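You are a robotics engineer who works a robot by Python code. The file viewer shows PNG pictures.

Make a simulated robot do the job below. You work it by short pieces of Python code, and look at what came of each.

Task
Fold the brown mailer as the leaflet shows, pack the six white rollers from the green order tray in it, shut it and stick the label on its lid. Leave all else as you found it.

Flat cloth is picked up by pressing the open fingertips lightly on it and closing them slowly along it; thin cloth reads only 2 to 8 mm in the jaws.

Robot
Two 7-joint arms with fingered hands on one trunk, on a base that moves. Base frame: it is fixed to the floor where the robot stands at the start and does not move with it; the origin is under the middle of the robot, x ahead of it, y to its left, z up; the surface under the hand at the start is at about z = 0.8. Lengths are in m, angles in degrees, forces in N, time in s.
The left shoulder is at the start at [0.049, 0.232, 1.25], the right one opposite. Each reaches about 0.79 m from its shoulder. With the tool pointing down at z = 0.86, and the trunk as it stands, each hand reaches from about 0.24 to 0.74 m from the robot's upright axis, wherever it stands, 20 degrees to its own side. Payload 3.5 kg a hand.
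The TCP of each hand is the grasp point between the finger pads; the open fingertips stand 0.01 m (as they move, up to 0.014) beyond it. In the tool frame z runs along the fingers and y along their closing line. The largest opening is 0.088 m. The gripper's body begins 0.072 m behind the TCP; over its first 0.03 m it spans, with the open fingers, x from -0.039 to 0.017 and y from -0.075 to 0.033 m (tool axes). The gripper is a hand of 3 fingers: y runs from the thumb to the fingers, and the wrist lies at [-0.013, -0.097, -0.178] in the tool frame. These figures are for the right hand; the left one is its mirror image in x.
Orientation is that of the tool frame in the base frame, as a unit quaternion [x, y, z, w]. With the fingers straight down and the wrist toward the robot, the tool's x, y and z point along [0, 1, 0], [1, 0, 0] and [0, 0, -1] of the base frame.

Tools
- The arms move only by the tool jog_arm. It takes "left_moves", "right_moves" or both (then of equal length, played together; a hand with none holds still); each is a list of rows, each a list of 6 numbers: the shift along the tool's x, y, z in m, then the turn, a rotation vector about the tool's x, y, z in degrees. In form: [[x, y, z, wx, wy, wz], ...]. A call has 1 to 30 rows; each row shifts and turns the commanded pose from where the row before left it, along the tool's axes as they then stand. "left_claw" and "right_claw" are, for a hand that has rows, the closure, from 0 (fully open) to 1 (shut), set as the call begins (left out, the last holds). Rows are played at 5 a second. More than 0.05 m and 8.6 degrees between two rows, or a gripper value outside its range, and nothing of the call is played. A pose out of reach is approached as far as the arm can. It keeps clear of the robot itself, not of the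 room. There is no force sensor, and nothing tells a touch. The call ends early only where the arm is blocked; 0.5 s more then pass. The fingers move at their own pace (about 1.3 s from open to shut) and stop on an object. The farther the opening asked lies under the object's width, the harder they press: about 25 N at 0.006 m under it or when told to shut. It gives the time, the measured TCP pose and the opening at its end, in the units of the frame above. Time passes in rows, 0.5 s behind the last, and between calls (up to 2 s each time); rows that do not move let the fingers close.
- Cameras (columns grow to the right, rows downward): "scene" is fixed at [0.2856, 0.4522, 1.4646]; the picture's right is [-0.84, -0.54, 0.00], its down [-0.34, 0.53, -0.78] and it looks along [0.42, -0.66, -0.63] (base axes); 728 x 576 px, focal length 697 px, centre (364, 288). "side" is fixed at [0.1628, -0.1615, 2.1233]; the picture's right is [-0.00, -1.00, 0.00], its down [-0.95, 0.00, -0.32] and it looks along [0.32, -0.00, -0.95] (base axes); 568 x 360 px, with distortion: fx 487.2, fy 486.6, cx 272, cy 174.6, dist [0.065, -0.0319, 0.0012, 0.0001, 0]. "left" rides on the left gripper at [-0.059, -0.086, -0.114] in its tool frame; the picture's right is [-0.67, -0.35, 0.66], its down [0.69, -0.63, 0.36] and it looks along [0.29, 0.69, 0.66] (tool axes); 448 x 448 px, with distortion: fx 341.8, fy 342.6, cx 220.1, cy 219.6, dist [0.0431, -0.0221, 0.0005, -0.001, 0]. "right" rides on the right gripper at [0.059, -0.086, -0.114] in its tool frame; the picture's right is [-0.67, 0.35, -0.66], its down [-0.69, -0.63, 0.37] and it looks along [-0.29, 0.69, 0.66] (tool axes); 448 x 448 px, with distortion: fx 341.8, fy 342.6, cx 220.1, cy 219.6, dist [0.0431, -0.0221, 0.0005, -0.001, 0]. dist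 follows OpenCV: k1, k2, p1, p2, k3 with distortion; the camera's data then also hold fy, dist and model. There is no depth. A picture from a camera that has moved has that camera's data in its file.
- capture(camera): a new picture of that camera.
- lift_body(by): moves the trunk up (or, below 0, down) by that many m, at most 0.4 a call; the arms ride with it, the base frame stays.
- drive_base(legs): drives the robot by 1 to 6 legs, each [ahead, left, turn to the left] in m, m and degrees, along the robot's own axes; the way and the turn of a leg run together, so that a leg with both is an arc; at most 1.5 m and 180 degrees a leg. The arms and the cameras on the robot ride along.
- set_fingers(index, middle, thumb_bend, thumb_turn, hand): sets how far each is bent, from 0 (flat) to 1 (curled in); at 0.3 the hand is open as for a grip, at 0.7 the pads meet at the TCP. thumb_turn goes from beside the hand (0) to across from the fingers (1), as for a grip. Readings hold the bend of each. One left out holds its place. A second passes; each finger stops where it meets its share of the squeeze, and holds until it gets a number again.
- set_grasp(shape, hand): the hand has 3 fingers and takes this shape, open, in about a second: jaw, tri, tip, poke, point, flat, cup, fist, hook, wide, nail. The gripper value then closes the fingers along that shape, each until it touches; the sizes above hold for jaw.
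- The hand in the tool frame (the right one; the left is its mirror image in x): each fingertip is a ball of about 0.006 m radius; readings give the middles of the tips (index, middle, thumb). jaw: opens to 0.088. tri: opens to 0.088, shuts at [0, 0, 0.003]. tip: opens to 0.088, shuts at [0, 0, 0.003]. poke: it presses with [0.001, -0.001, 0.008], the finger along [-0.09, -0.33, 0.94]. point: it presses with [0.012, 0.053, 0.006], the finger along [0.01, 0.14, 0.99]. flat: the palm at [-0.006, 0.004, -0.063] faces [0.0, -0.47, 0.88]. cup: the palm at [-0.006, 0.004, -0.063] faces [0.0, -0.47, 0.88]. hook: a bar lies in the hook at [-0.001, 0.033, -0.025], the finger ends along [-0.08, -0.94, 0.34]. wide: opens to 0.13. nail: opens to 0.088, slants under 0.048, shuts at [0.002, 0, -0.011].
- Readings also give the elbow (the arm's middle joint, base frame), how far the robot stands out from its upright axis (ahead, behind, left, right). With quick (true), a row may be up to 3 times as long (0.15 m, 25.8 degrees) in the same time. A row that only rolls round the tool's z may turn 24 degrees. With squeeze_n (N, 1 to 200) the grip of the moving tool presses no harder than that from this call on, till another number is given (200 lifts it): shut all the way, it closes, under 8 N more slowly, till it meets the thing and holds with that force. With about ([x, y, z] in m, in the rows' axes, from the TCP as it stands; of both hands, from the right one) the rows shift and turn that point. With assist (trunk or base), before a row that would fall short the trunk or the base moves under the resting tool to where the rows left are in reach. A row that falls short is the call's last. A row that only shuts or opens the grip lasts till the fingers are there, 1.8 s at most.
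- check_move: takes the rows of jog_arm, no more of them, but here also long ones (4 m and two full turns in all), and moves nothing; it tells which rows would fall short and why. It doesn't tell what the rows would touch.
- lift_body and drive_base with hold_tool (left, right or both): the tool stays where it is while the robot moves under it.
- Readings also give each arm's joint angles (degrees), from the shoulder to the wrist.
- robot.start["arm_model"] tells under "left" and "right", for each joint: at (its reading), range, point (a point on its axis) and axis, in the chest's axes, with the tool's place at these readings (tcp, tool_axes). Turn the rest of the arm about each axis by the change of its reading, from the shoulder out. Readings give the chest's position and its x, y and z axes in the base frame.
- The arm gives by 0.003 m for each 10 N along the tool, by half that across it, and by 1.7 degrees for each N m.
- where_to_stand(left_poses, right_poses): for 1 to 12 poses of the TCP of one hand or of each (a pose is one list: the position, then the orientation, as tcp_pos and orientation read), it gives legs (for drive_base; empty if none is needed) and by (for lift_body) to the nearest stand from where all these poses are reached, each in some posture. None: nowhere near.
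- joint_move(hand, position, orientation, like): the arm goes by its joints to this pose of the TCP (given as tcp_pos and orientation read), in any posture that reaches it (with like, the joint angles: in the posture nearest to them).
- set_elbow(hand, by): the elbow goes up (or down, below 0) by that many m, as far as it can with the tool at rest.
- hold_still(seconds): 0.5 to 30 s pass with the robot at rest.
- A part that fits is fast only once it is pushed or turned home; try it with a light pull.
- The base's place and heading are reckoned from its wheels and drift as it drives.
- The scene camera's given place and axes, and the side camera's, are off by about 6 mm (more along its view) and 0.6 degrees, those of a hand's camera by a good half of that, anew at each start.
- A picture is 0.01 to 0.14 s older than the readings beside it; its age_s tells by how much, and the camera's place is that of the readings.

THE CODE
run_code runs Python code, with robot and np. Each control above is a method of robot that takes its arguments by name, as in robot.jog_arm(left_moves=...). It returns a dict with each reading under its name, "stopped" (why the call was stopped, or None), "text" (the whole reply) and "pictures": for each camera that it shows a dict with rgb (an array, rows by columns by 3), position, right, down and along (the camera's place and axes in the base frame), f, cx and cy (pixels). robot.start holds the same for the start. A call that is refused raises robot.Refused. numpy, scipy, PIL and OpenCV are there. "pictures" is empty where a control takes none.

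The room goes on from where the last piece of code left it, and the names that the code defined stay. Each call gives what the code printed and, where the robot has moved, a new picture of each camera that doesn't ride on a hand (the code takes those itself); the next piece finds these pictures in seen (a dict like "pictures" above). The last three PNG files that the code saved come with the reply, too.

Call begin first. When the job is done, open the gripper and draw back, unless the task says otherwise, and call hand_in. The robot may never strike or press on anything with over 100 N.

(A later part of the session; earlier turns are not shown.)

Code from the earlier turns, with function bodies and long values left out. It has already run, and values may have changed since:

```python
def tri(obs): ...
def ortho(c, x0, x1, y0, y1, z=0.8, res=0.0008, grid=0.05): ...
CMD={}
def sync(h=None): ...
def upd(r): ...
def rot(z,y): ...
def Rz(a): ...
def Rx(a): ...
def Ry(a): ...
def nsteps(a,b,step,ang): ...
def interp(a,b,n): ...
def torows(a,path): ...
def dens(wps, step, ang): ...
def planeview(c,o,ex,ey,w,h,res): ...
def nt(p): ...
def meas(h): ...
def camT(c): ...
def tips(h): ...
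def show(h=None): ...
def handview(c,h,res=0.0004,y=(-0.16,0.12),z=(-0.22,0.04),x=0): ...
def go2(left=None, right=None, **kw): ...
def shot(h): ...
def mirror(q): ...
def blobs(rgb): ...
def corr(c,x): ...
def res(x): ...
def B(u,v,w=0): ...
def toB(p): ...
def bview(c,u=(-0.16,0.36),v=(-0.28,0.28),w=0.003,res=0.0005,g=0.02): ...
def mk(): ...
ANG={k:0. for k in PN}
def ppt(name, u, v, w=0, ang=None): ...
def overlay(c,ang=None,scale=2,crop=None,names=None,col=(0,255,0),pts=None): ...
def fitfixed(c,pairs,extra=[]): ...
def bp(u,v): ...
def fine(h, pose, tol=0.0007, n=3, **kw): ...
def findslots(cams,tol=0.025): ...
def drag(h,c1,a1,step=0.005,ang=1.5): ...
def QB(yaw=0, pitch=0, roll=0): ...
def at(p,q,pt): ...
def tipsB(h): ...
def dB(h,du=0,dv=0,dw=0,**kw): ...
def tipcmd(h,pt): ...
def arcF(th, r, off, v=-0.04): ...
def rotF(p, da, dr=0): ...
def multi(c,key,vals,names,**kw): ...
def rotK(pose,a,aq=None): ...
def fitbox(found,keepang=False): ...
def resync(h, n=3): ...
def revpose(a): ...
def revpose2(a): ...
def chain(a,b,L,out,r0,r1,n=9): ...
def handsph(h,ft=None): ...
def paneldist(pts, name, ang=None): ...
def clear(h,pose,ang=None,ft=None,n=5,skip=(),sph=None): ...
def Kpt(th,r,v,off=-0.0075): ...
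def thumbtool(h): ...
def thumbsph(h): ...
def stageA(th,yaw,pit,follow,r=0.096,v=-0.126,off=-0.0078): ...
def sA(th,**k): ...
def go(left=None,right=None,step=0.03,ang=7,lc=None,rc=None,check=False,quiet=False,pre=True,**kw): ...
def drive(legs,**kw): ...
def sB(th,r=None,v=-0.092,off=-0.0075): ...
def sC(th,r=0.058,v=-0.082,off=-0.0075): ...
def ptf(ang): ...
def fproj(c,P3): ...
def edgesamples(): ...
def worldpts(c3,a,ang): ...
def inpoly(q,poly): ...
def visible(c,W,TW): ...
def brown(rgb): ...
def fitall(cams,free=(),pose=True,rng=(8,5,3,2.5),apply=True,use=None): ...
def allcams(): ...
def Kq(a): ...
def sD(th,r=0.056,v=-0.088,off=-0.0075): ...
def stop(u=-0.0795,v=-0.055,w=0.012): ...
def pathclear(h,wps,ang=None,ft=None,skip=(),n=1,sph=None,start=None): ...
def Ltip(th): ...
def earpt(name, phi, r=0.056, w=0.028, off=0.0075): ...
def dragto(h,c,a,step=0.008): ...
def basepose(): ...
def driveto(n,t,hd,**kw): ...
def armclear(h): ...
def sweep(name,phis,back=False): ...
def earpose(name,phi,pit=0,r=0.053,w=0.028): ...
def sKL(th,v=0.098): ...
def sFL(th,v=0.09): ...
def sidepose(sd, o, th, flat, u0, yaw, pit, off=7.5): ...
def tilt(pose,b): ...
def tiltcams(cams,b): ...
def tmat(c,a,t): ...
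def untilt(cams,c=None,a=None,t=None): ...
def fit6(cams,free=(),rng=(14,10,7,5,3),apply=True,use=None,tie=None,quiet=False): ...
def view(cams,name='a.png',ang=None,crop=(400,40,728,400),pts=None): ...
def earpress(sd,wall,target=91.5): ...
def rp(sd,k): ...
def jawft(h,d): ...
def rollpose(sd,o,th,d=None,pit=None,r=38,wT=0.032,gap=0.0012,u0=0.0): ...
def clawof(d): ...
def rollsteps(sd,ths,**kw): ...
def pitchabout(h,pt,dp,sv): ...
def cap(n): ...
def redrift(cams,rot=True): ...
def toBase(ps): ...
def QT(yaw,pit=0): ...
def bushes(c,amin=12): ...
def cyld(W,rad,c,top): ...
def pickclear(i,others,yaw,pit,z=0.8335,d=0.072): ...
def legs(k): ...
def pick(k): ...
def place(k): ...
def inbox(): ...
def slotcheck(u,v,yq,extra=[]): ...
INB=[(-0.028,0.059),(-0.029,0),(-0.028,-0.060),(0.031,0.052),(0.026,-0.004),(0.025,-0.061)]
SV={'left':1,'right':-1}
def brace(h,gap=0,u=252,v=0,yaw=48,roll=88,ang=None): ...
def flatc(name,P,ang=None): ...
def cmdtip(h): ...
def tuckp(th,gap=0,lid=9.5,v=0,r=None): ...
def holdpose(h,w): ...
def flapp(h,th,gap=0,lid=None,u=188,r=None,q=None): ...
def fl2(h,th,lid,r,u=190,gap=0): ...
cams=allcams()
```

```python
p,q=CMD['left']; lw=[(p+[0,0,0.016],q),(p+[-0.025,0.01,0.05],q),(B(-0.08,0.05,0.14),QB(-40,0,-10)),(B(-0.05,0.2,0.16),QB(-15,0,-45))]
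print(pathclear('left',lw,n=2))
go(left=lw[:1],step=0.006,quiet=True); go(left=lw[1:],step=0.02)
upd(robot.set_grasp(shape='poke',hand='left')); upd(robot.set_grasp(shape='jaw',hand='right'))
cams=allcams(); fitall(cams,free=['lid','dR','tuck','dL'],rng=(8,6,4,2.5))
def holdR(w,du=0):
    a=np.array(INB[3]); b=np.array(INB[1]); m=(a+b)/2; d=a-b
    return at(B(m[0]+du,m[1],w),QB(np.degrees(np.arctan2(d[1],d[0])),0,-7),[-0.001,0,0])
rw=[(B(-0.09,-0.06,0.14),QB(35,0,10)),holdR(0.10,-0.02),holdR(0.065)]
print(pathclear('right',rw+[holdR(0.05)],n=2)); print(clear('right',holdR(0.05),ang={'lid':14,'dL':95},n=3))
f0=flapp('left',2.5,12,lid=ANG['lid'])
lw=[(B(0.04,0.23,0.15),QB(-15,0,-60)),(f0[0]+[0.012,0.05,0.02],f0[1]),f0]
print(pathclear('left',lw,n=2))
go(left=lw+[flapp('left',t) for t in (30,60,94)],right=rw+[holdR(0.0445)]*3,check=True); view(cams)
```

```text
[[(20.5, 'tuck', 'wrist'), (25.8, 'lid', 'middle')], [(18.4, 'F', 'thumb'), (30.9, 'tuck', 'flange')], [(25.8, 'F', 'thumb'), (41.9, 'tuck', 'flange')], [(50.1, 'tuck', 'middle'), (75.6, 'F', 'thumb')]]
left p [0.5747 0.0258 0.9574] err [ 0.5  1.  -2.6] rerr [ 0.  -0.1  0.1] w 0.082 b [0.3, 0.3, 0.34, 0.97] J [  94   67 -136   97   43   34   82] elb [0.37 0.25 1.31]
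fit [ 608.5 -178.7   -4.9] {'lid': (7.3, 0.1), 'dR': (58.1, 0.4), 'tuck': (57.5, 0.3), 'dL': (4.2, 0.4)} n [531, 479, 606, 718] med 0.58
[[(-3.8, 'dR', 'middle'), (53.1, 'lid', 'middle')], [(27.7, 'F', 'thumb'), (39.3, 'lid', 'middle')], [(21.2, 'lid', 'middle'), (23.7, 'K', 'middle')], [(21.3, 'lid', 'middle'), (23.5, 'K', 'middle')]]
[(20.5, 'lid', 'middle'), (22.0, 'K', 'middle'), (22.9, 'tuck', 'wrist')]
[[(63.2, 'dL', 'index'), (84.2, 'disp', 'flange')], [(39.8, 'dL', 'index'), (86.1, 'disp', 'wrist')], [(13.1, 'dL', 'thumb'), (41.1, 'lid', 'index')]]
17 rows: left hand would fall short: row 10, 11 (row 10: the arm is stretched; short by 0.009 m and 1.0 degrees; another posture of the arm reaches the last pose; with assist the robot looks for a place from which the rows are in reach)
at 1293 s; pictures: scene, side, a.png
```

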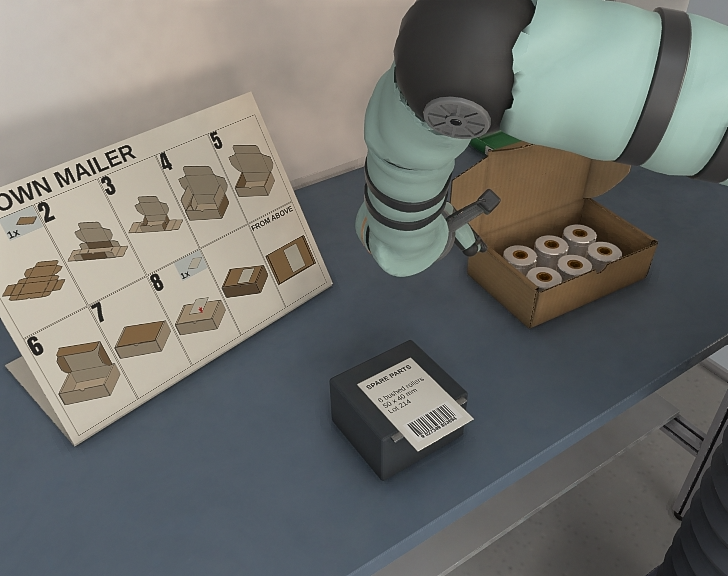

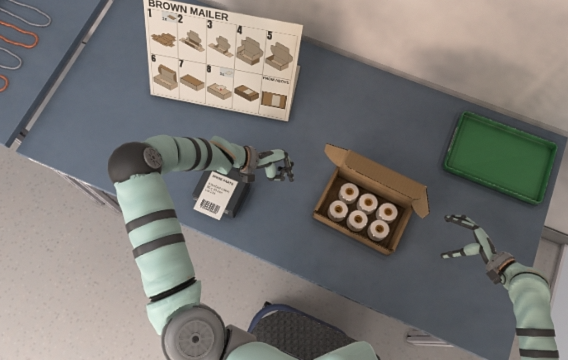

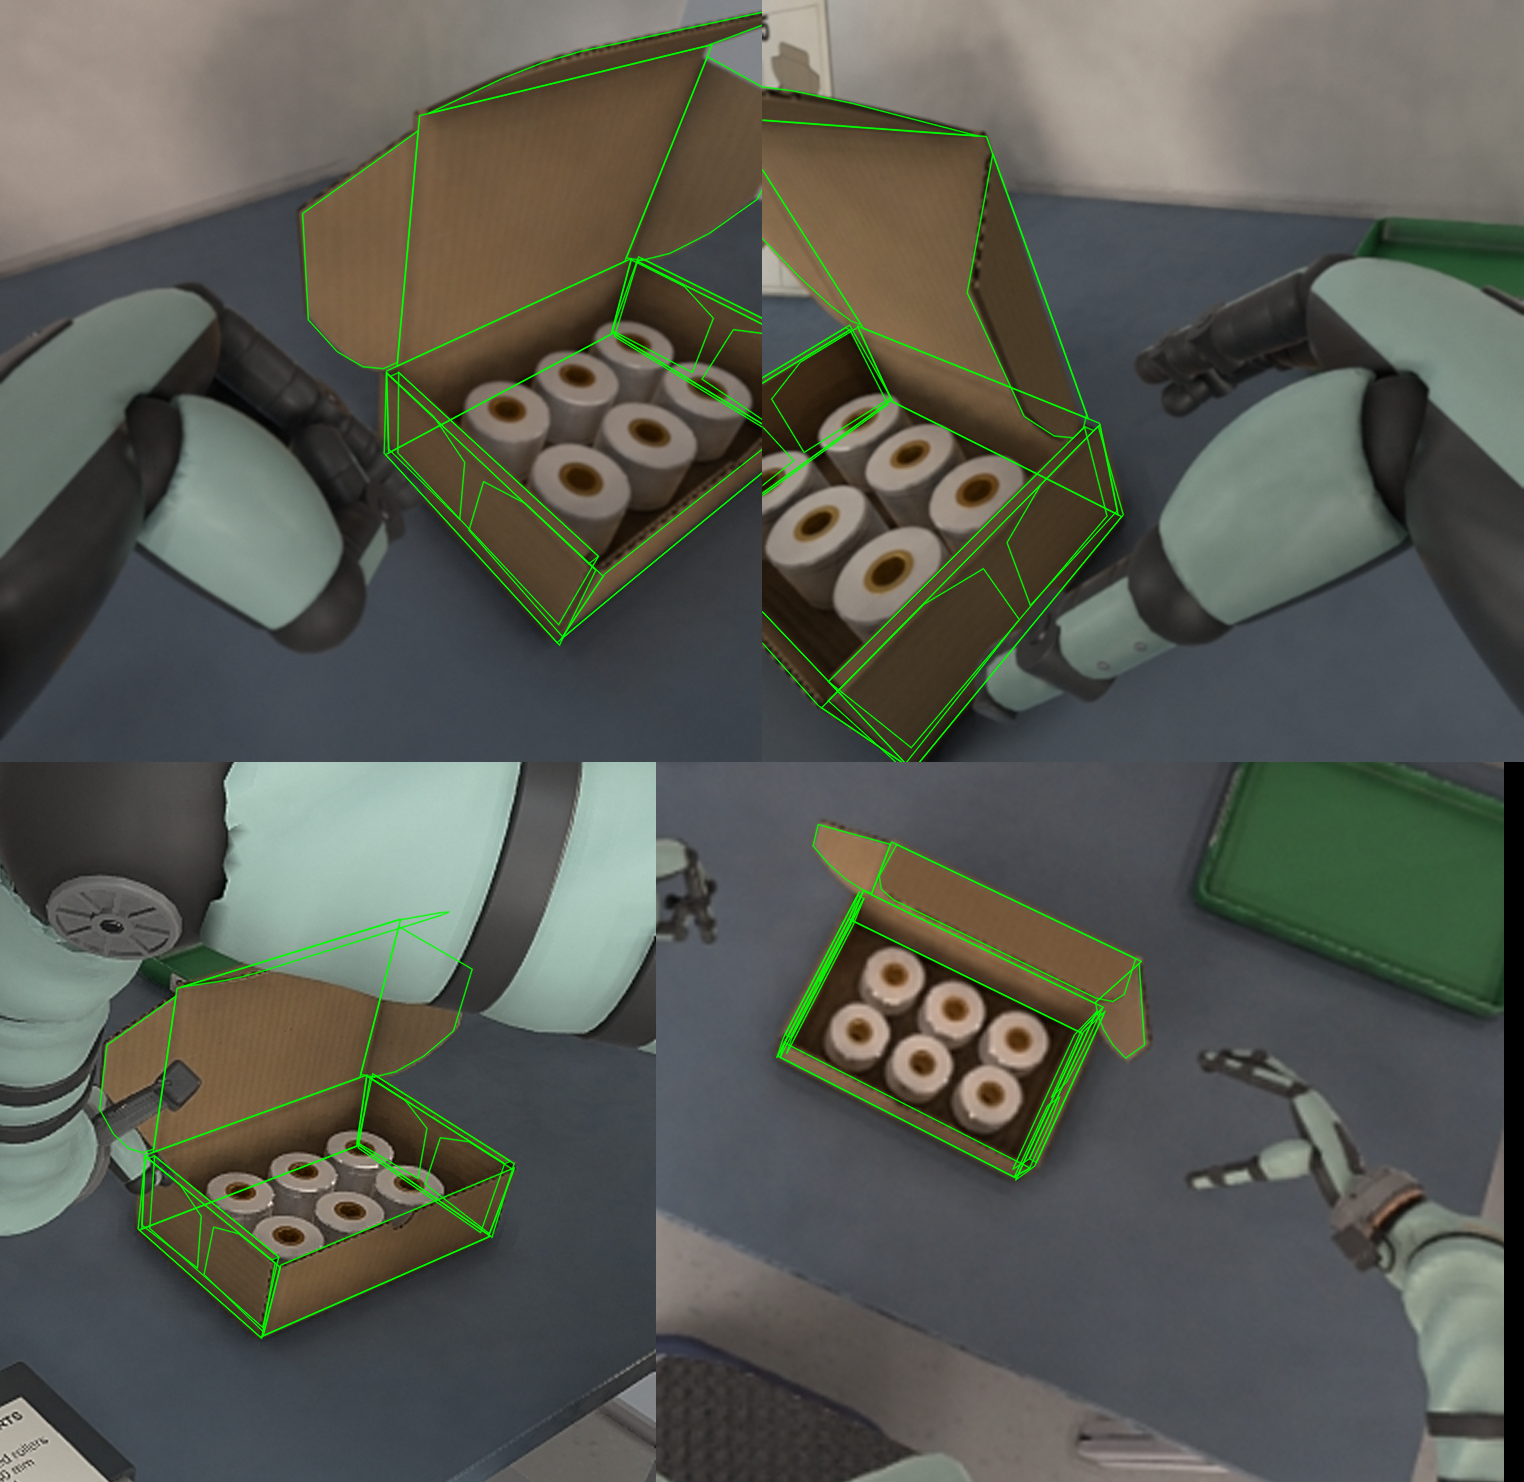

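```python
upd(robot.set_elbow(hand='left',by=-0.12)); upd(robot.lift_body(by=-0.06,hold_tool='both')); sync(); show()
rw=[(B(-0.10,-0.18,0.15),QB(25,0,35)),(B(-0.09,-0.06,0.14),QB(35,0,10)),holdR(0.10,-0.02),holdR(0.065)]
lw=[(B(0.0,0.23,0.155),QB(-15,0,-50))]+lw
print(pathclear('right',rw,n=1),pathclear('left',lw,n=1))
if go(left=lw+[flapp('left',t) for t in (30,60,94)],right=rw+[holdR(0.0445)]*3,check=True):
    go(left=lw,right=rw,step=0.02,rc=0); resync('left'); resync('right'); print(armclear('left'))
    go(right=holdR(0.0445),left=f0,step=0.004); print(tipsB('right'))
    cams=allcams(); fitall(cams,free=['lid','tuck','dR','dL']); view(cams); print(flatc('dL',tips('left')[0]))
```

```text
left p [0.574  0.0254 0.958 ] err [0. 0. 0.] rerr [0. 0. 0.] w 0.0 b [0.71, 0.93, 1.0, 1.0] J [ 53  84 -65 107 -51  30 167] elb [0.29 0.32 1.18]
right p [ 0.5928 -0.3756  0.95  ] err [0. 0. 0.] rerr [0. 0. 0.] w 0.0828 b [0.3, 0.3, 0.34, 0.97] J [ 23  55 -19 105 109 -52  39] elb [ 0.27 -0.67  1.02]
[[(32.3, 'dR', 'index')], [(49.8, 'dR', 'middle')], [(27.0, 'F', 'thumb')], [(19.6, 'lid', 'middle')]] [[(79.9, 'dL', 'index')], [(63.2, 'dL', 'index')], [(39.8, 'dL', 'index')], [(13.1, 'dL', 'thumb')]]
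19 rows: every row is in reach
left p [ 0.7131 -0.0367  0.919 ] err [ 0.8 -1.5  1. ] rerr [-0.1  0.2  0.1] w 0.0 b [0.71, 0.93, 1.0, 1.0] J [ 59  44 -60  49 -41  64 140] elb [0.41 0.19 1.07]
right p [ 0.6097 -0.1525  0.8631] err [-1.5 -0.4 -1.8] rerr [-0.2  0.   0.1] w 0.0828 b [0.3, 0.3, 0.34, 0.97] J [ 61  23 -62  95  54 -85  65] elb [ 0.43 -0.47  1.03]
{'disp': 52, 'table': 121, 'leaflet': 47, 'tray': 480}
left p [ 0.7098 -0.0347  0.9186] err [-2.5  0.5  0.6] rerr [-0.1  0.2  0.1] w 0.0 b [0.71, 0.93, 1.0, 1.0] J [ 59  45 -59  50 -41  64 140] elb [0.41 0.2  1.07]
right p [ 0.6103 -0.1525  0.8507] err [-0.9 -0.4  6.3] rerr [ 0.6 -0.3  0.2] w 0.0823 b [0.3, 0.3, 0.34, 0.97] J [ 60  22 -63  93  51 -81  64] elb [ 0.43 -0.47  1.02]
[[ 33.8  62.6  48.9]
 [ 44.6  51.   48.5]
 [-38.7  -6.8  48.9]]
fit [ 606.3 -178.1   -5.2] {'lid': (5.5, 0.1), 'tuck': (59.8, 0.3), 'dR': (56.7, 0.7), 'dL': (4.3, 0.4)} n [196, 115, 402, 641] med 0.53
[189.6 147.  -18.2]
at 1306 s; pictures: scene, side, a.png
```

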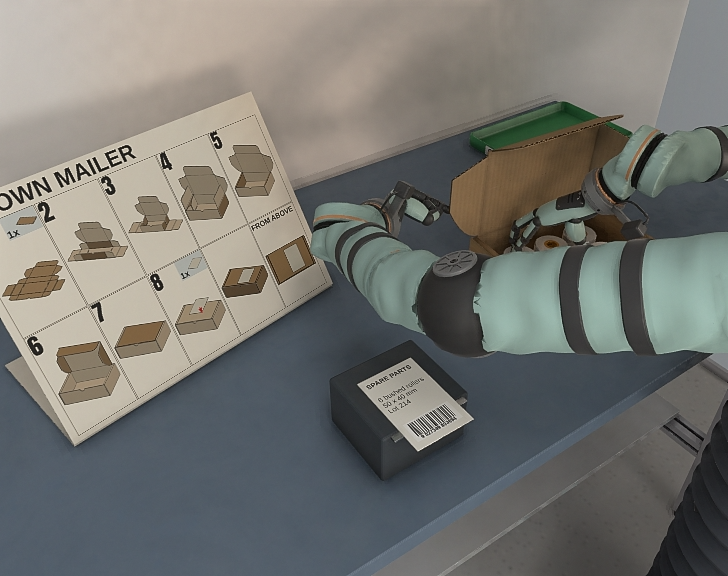

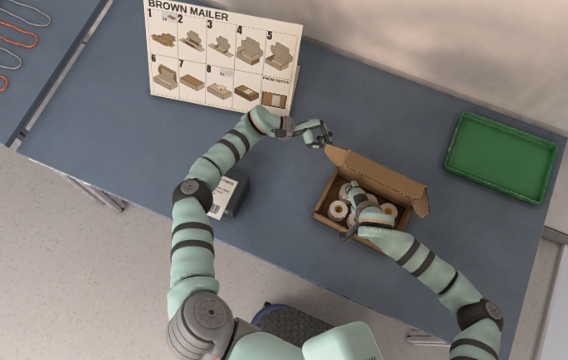

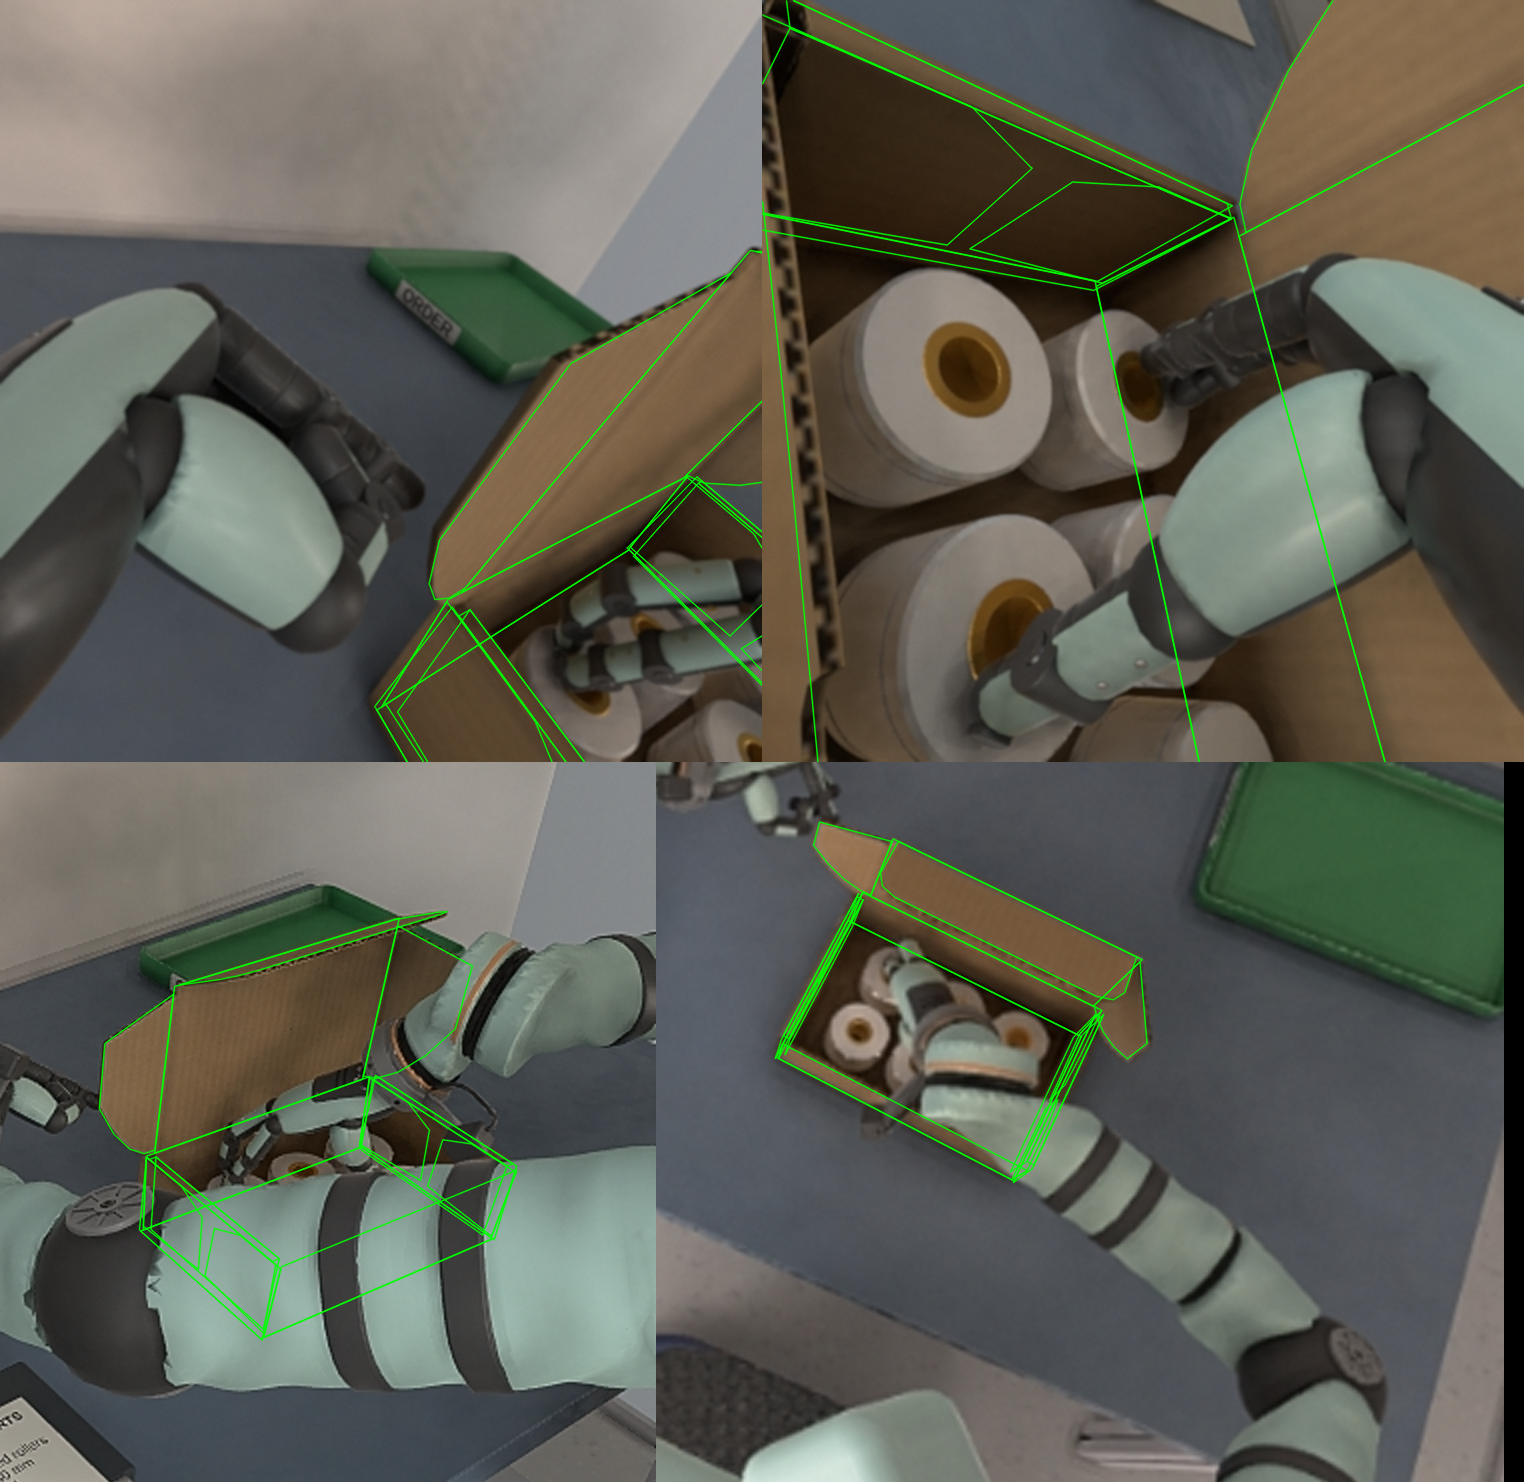

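```python
def fl2(h,th,lid,r,u=186,gap=0): return flapp(h,th,gap,lid=lid,u=u,r=r,q=QB(-SV[h]*np.interp(th,[0,90],[14,0]),0,-SV[h]*66))
go(left=[fl2('left',t,l,r) for t,l,r in [(4,6,44),(10,9,43.5),(16,11,43),(24,11,42),(32,10.5,41),(40,9.5,40),(47,8.5,39.5)]],step=0.004); print(armclear('left'))
ANG.update(dL=38,lid=13); cams=allcams(); fitall(cams,free=['lid','dL'],rng=(10,6,4,2.5)); view(cams); print(flatc('dL',tips('left')[0]))
```

```text
left p [ 0.6689 -0.041   0.9123] err [ 1.6  3.6 -1. ] rerr [-0.  -0.3 -0.1] w 0.0 b [0.71, 0.93, 1.0, 1.0] J [ 48  56 -57  79 -37  35 154] elb [0.36 0.25 1.07]
{'disp': 32, 'table': 122, 'leaflet': 121, 'tray': 492}
fit [ 606.1 -178.2   -5. ] {'lid': (12.6, 0.1), 'dL': (38.2, 0.3)} n [235, 147, 509, 489] med 0.46
[187.3 144.4  -7.1]
at 1310 s; pictures: scene, side, a.png
```

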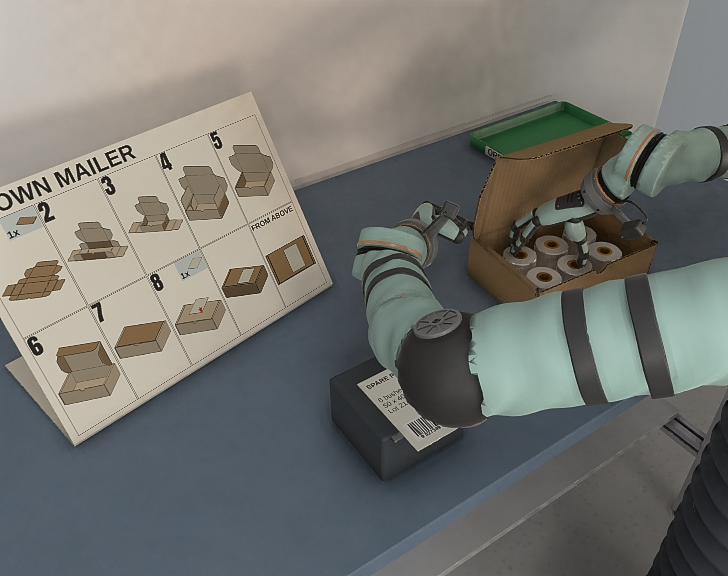

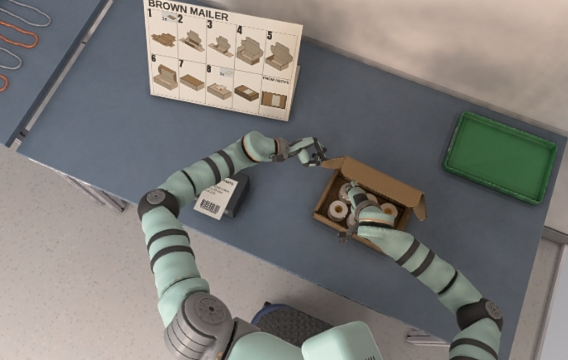

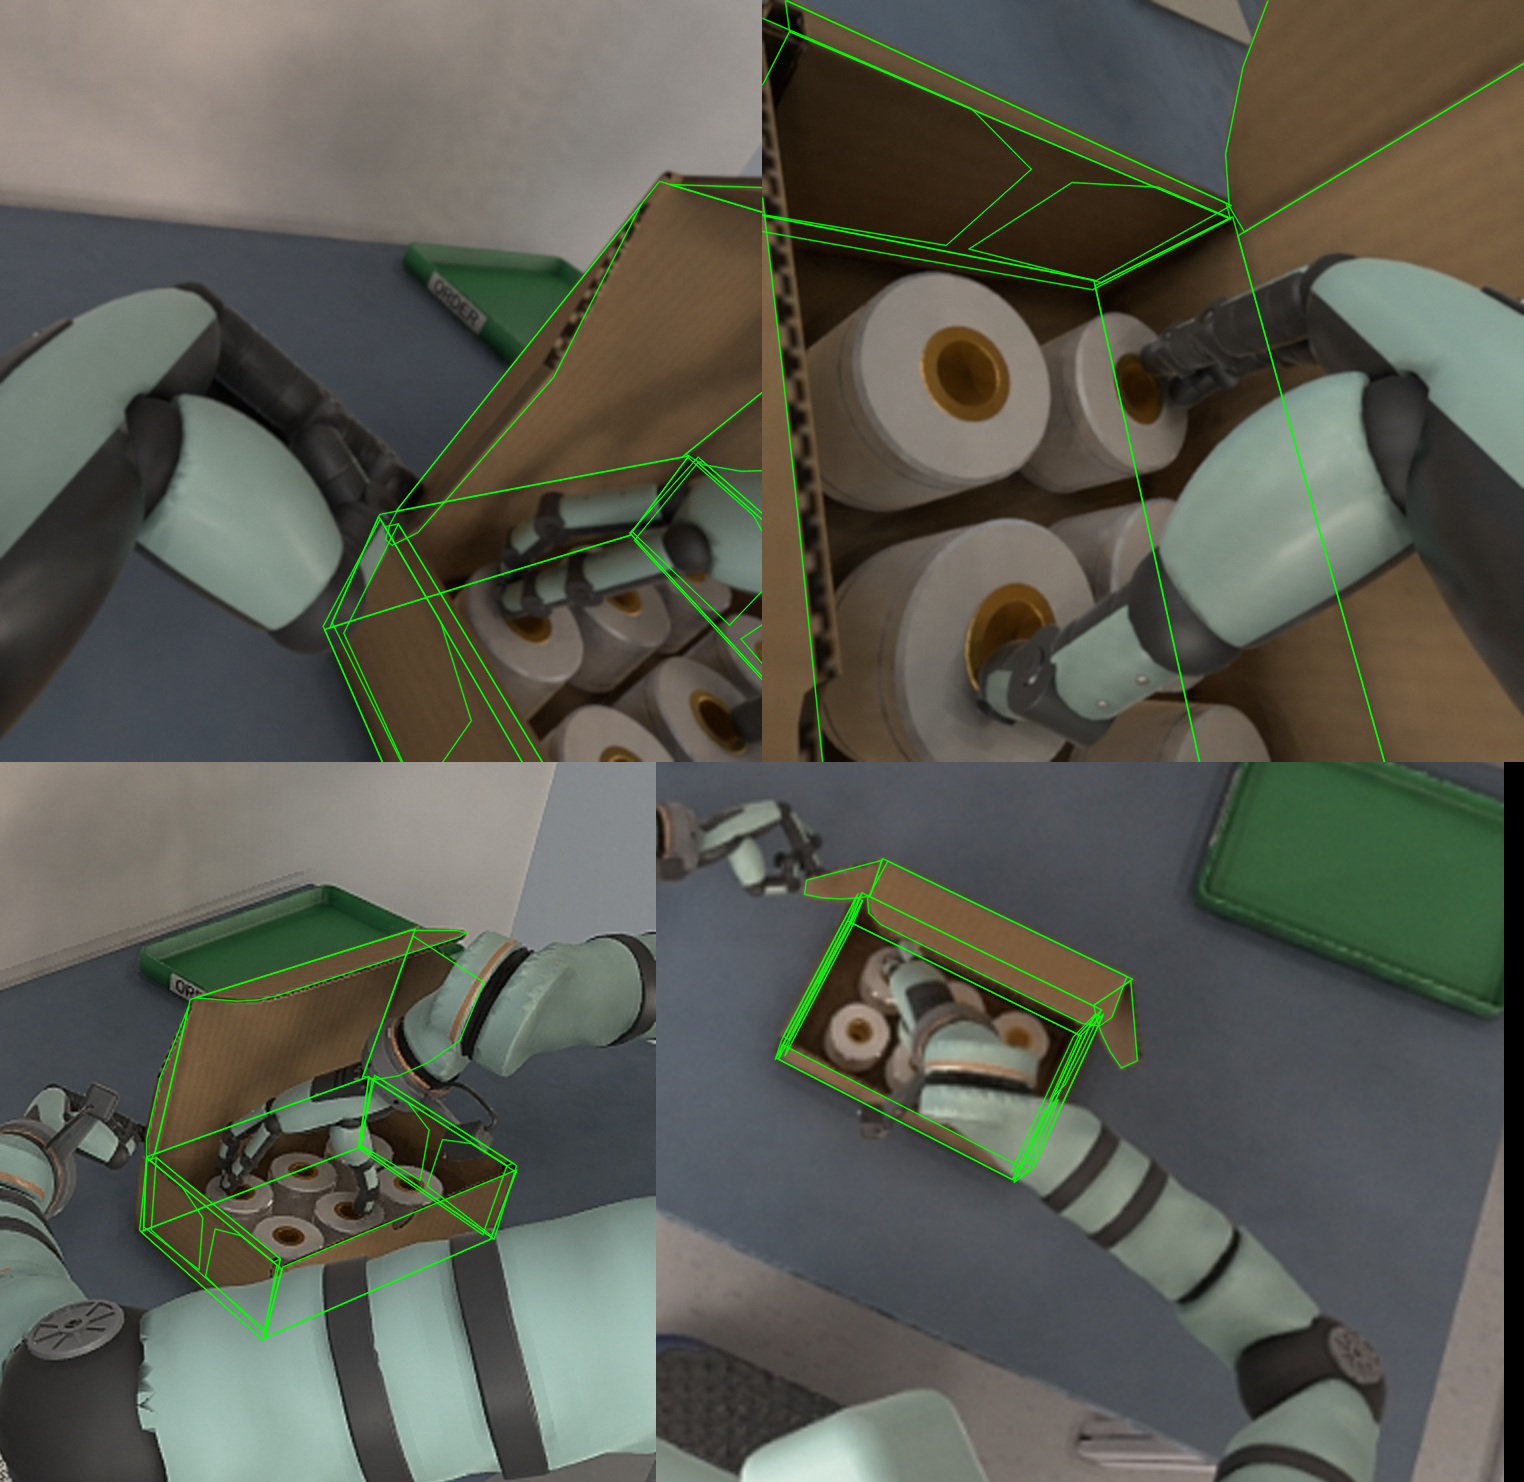

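```python
def fl2(h,th,lid,r,u=186,gap=0): return flapp(h,th,gap,lid=lid,u=u,r=r,q=QB(-SV[h]*np.interp(th,[0,90],[14,4]),0,-SV[h]*np.interp(th,[47,90],[66,58])))
go(left=[fl2('left',t,l,r) for t,l,r in [(54,7.5,39),(60,6.5,38.5),(67,5.5,38),(74,4.5,37.5),(82,4,37),(88,4,36.5),(92,4,36)]],step=0.003); print(armclear('left'))
ANG.update(dL=88,lid=7); cams=allcams(); fitall(cams,free=['lid','dL'],rng=(10,6,4,2.5)); view(cams,'b.png'); print(flatc('dL',tips('left')[0]))
go(left=[fl2('left',t,l,r) for t,l,r in [(80,5,38),(65,6,40),(50,6,41)]]+[fl2('left',50,6,41,gap=15),(B(0.0,0.19,0.16),QB(-15,0,-45))],step=0.008); print(armclear('left'))
ANG.update(dL=58,lid=6); cams=allcams(); fitall(cams,free=['lid','dR','dL','tuck'],rng=(8,6,4,2.5)); view(cams)
```

```text
left p [ 0.6539 -0.0666  0.9161] err [-1.4  3.   0.2] rerr [-0.2 -0.  -0.1] w 0.0 b [0.71, 0.93, 1.0, 1.0] J [ 60  62 -75  91 -29  15 162] elb [0.37 0.26 1.12]
{'disp': 61, 'table': 148, 'leaflet': 146, 'tray': 474}
fit [ 606.9 -179.1   -5.2] {'lid': (8.3, 0.1), 'dL': (90.8, 0.4)} n [221, 141, 320, 565] med 0.5
[190.2 138.5 -11.3]
left p [0.6214 0.0114 0.9596] err [-2.6  1.3 -0.4] rerr [-0.1  0.1  0. ] w 0.0 b [0.71, 0.93, 1.0, 1.0] J [ 70  77 -81  97 -40  32 158] elb [0.34 0.3  1.19]
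{'disp': 136, 'table': 226, 'leaflet': 152, 'tray': 558}
fit [ 606.3 -179.1   -5. ] {'lid': (7.2, 0.1), 'dR': (57.8, 0.7), 'dL': (63.8, 0.3), 'tuck': (60.6, 0.3)} n [444, 160, 243, 646] med 0.53
at 1322 s; pictures: scene, side, b.png, a.png
```

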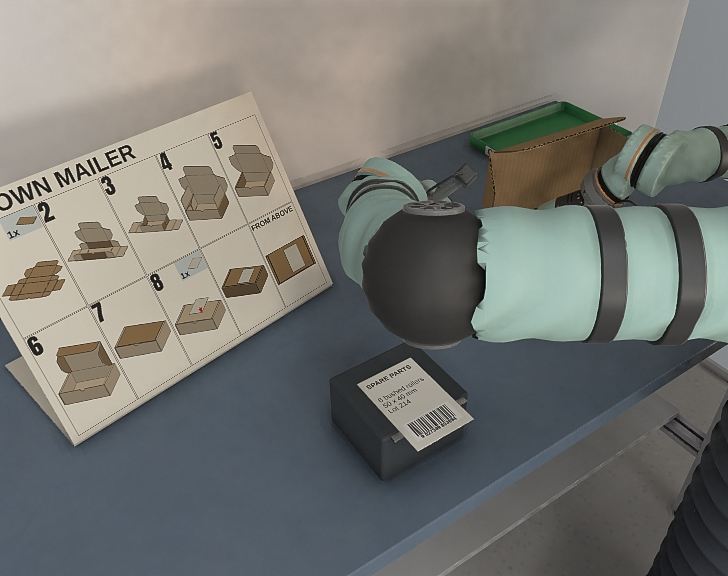

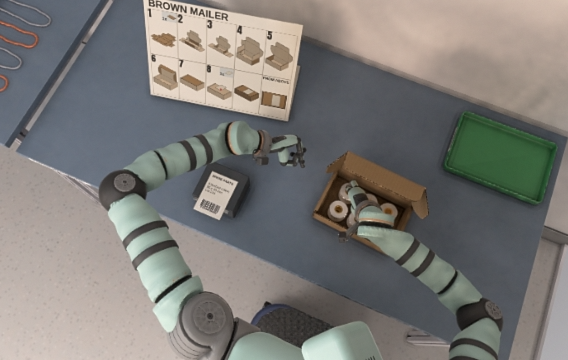

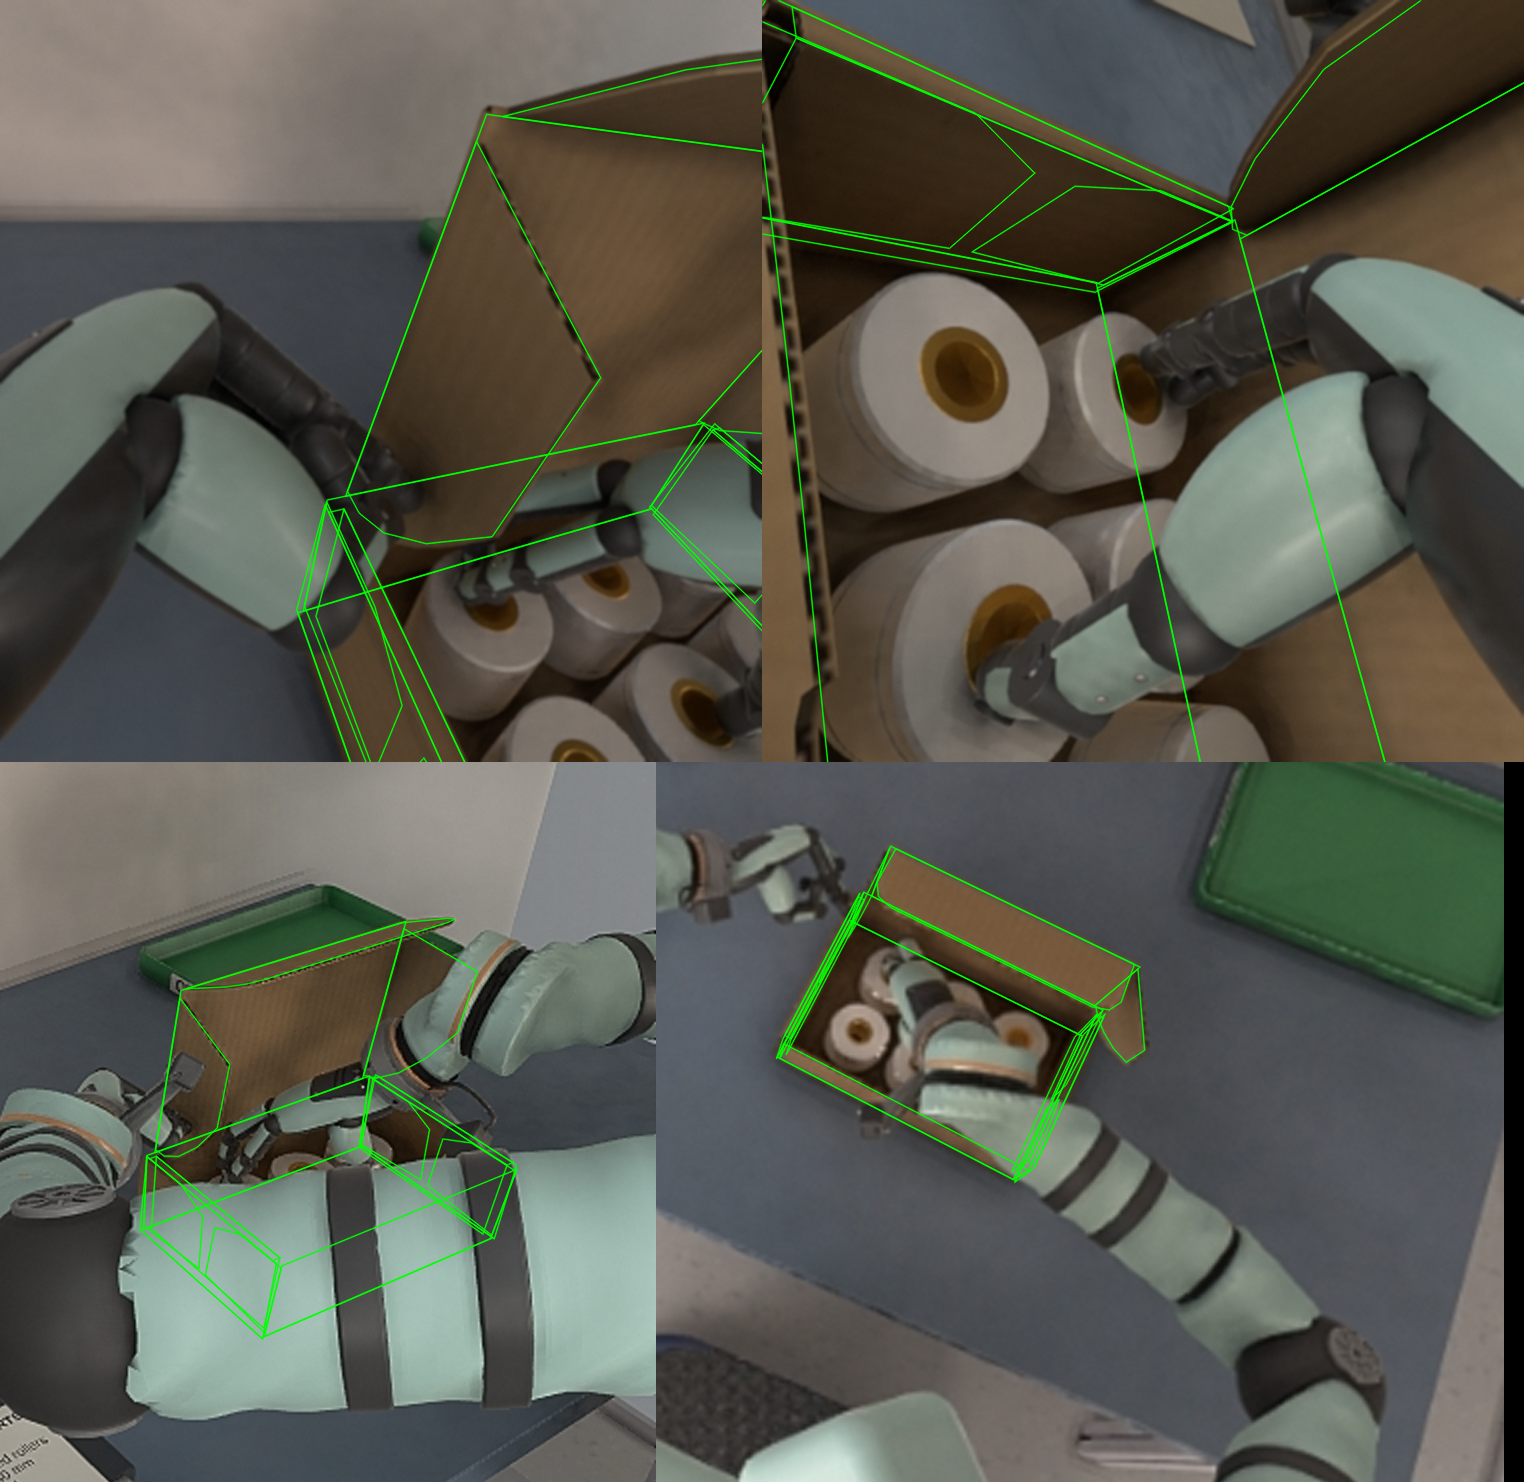

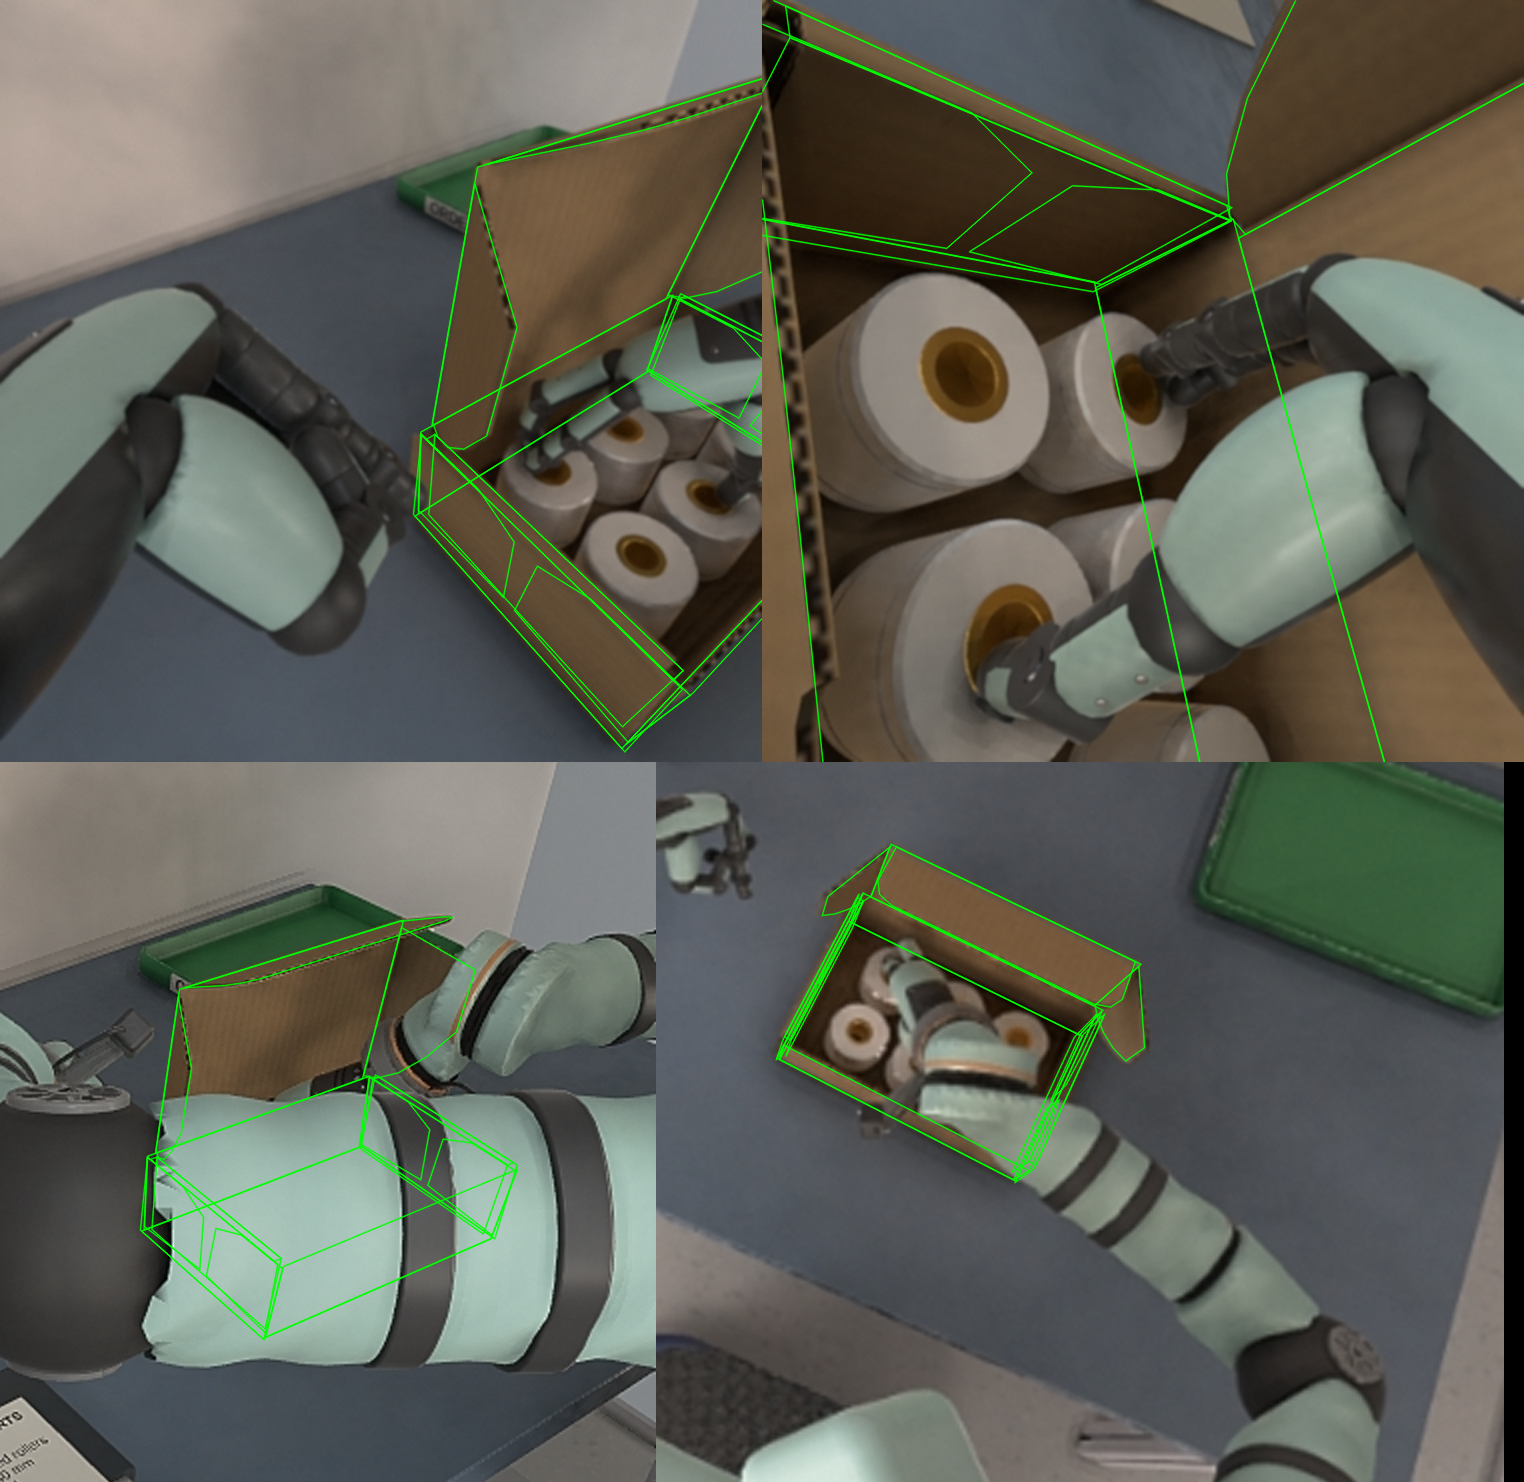

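```python
p,q=CMD['right']; rw=[(p+[0,0,0.016],q),holdR(0.10,-0.025),(B(-0.10,-0.06,0.14),QB(35,0,10)),(B(-0.10,-0.18,0.16),QB(20,0,35))]
print(pathclear('right',rw,n=1))
go(right=rw[:1],step=0.006,quiet=True); go(right=rw[1:],step=0.02); upd(robot.set_grasp(shape='poke',hand='right'))
print([j['range'] for j in robot.start['arm_model']['left']['joints']] if 'joints' in robot.start['arm_model']['left'] else robot.start['arm_model']['left'])
cams=allcams(); fitall(cams,free=['lid','dR','dL','tuck','K','F'],rng=(6,4,2.5)); view(cams)
def cl(h,th,lid,r=38,u=240,gap=0): return flapp(h,th,gap,lid=lid,u=u,r=r,q=QB(-SV[h]*6,0,-SV[h]*52))
for th,lid in ((60,7),(93,7),(93,30),(93,50),(93,62)):
    a={'dL':th,'dR':th,'lid':lid}; print(th,lid,clear('left',cl('left',th,lid),ang=a,n=3),np.round(toB(cl('left',th,lid)[0])*1000))
seq=[(58,7,20),(75,7,0),(93,7,0),(93,30,0),(93,50,0),(93,63,0)]
go(left=[cl('left',t,l,gap=g) for t,l,g in seq],right=[cl('right',t,l,gap=g) for t,l,g in seq],check=True)
```

```text
[[(18.7, 'lid', 'middle')], [(22.3, 'F', 'thumb')], [(30.3, 'F', 'thumb')], [(54.6, 'dR', 'middle')]]
right p [ 0.49   -0.3513  0.959 ] err [-1.1 -1.5 -1. ] rerr [ 0.3 -0.1  0.2] w 0.0827 b [0.3, 0.3, 0.34, 0.97] J [ 18  68 -21 135  82 -58  68] elb [ 0.24 -0.7   1.06]
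{'at': [117.89, 28.2, -98.62, 90.7, 99.72, -78.33, 115.21], 'range': [[-66.0, 170.0], [-23.0, 147.0], [-147.0, 147.0], [2.0, 144.0], [-164.0, 164.0], [-164.0, 164.0], [-172.0, 172.0]], 'point': [[0.0374, 0.1752, 0.0008], [0.0549, 0.234, 0.0286], [0.1332, 0.2383, 0.0735], [0.3227, 0.2219, 0.1688], [0.3686, 0.1393, 0.1526], [0.4127, -0.0387, 0.0879], [0.4488, -0.0388, 0.0464]], 'axis': [[0.0005, -0.9559, -0.2938], [-0.4696, -0.2596, 0.8438], [-0.8665, -0.0476, -0.4969], [0.439, 0.4012, -0.8039], [-0.2271, 0.9153, 0.3328], [-0.9197, 0.368, -0.1367], [-0.6553, 0.0018, 0.7554]], 'slides': [False, False, False, False, False, False, False], 'tcp': [0.5216, -0.0518, -0.0828], 'tool_axes': [[-0.0005, 1.0, -0.0028], [0.9976, 0.0007, 0.0688], [0.0688, -0.0028, -0.9976]]}
fit [ 608.4 -179.3   -4.7] {'lid': (1.7, 0.2), 'dR': (56.7, 0.3), 'dL': (62.7, 0.3), 'tuck': (62.1, 0.3), 'K': (90.4, 0.1), 'F': (86.3, 0.2)} n [537, 541, 294, 655] med 0.4
60 7 [(-0.2, 'dL', 'index'), (30.4, 'lid', 'index'), (43.0, 'tuck', 'index')] [ 28. 132. 166.]
93 7 [(1.3, 'dL', 'index'), (19.5, 'lid', 'index'), (29.0, 'tuck', 'index')] [ 19. 112. 165.]
93 30 [(1.3, 'dL', 'index'), (16.8, 'lid', 'index'), (28.7, 'tuck', 'thumb')] [-14. 112. 137.]
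93 50 [(1.3, 'dL', 'index'), (16.4, 'lid', 'index'), (26.1, 'sL', 'index')] [-33. 112. 104.]
93 62 [(1.3, 'dL', 'index'), (3.9, 'sL', 'index'), (4.2, 'iL', 'index')] [-38. 112.  82.]
13 rows: every row is in reach
at 1331 s; pictures: scene, side, a.png
```

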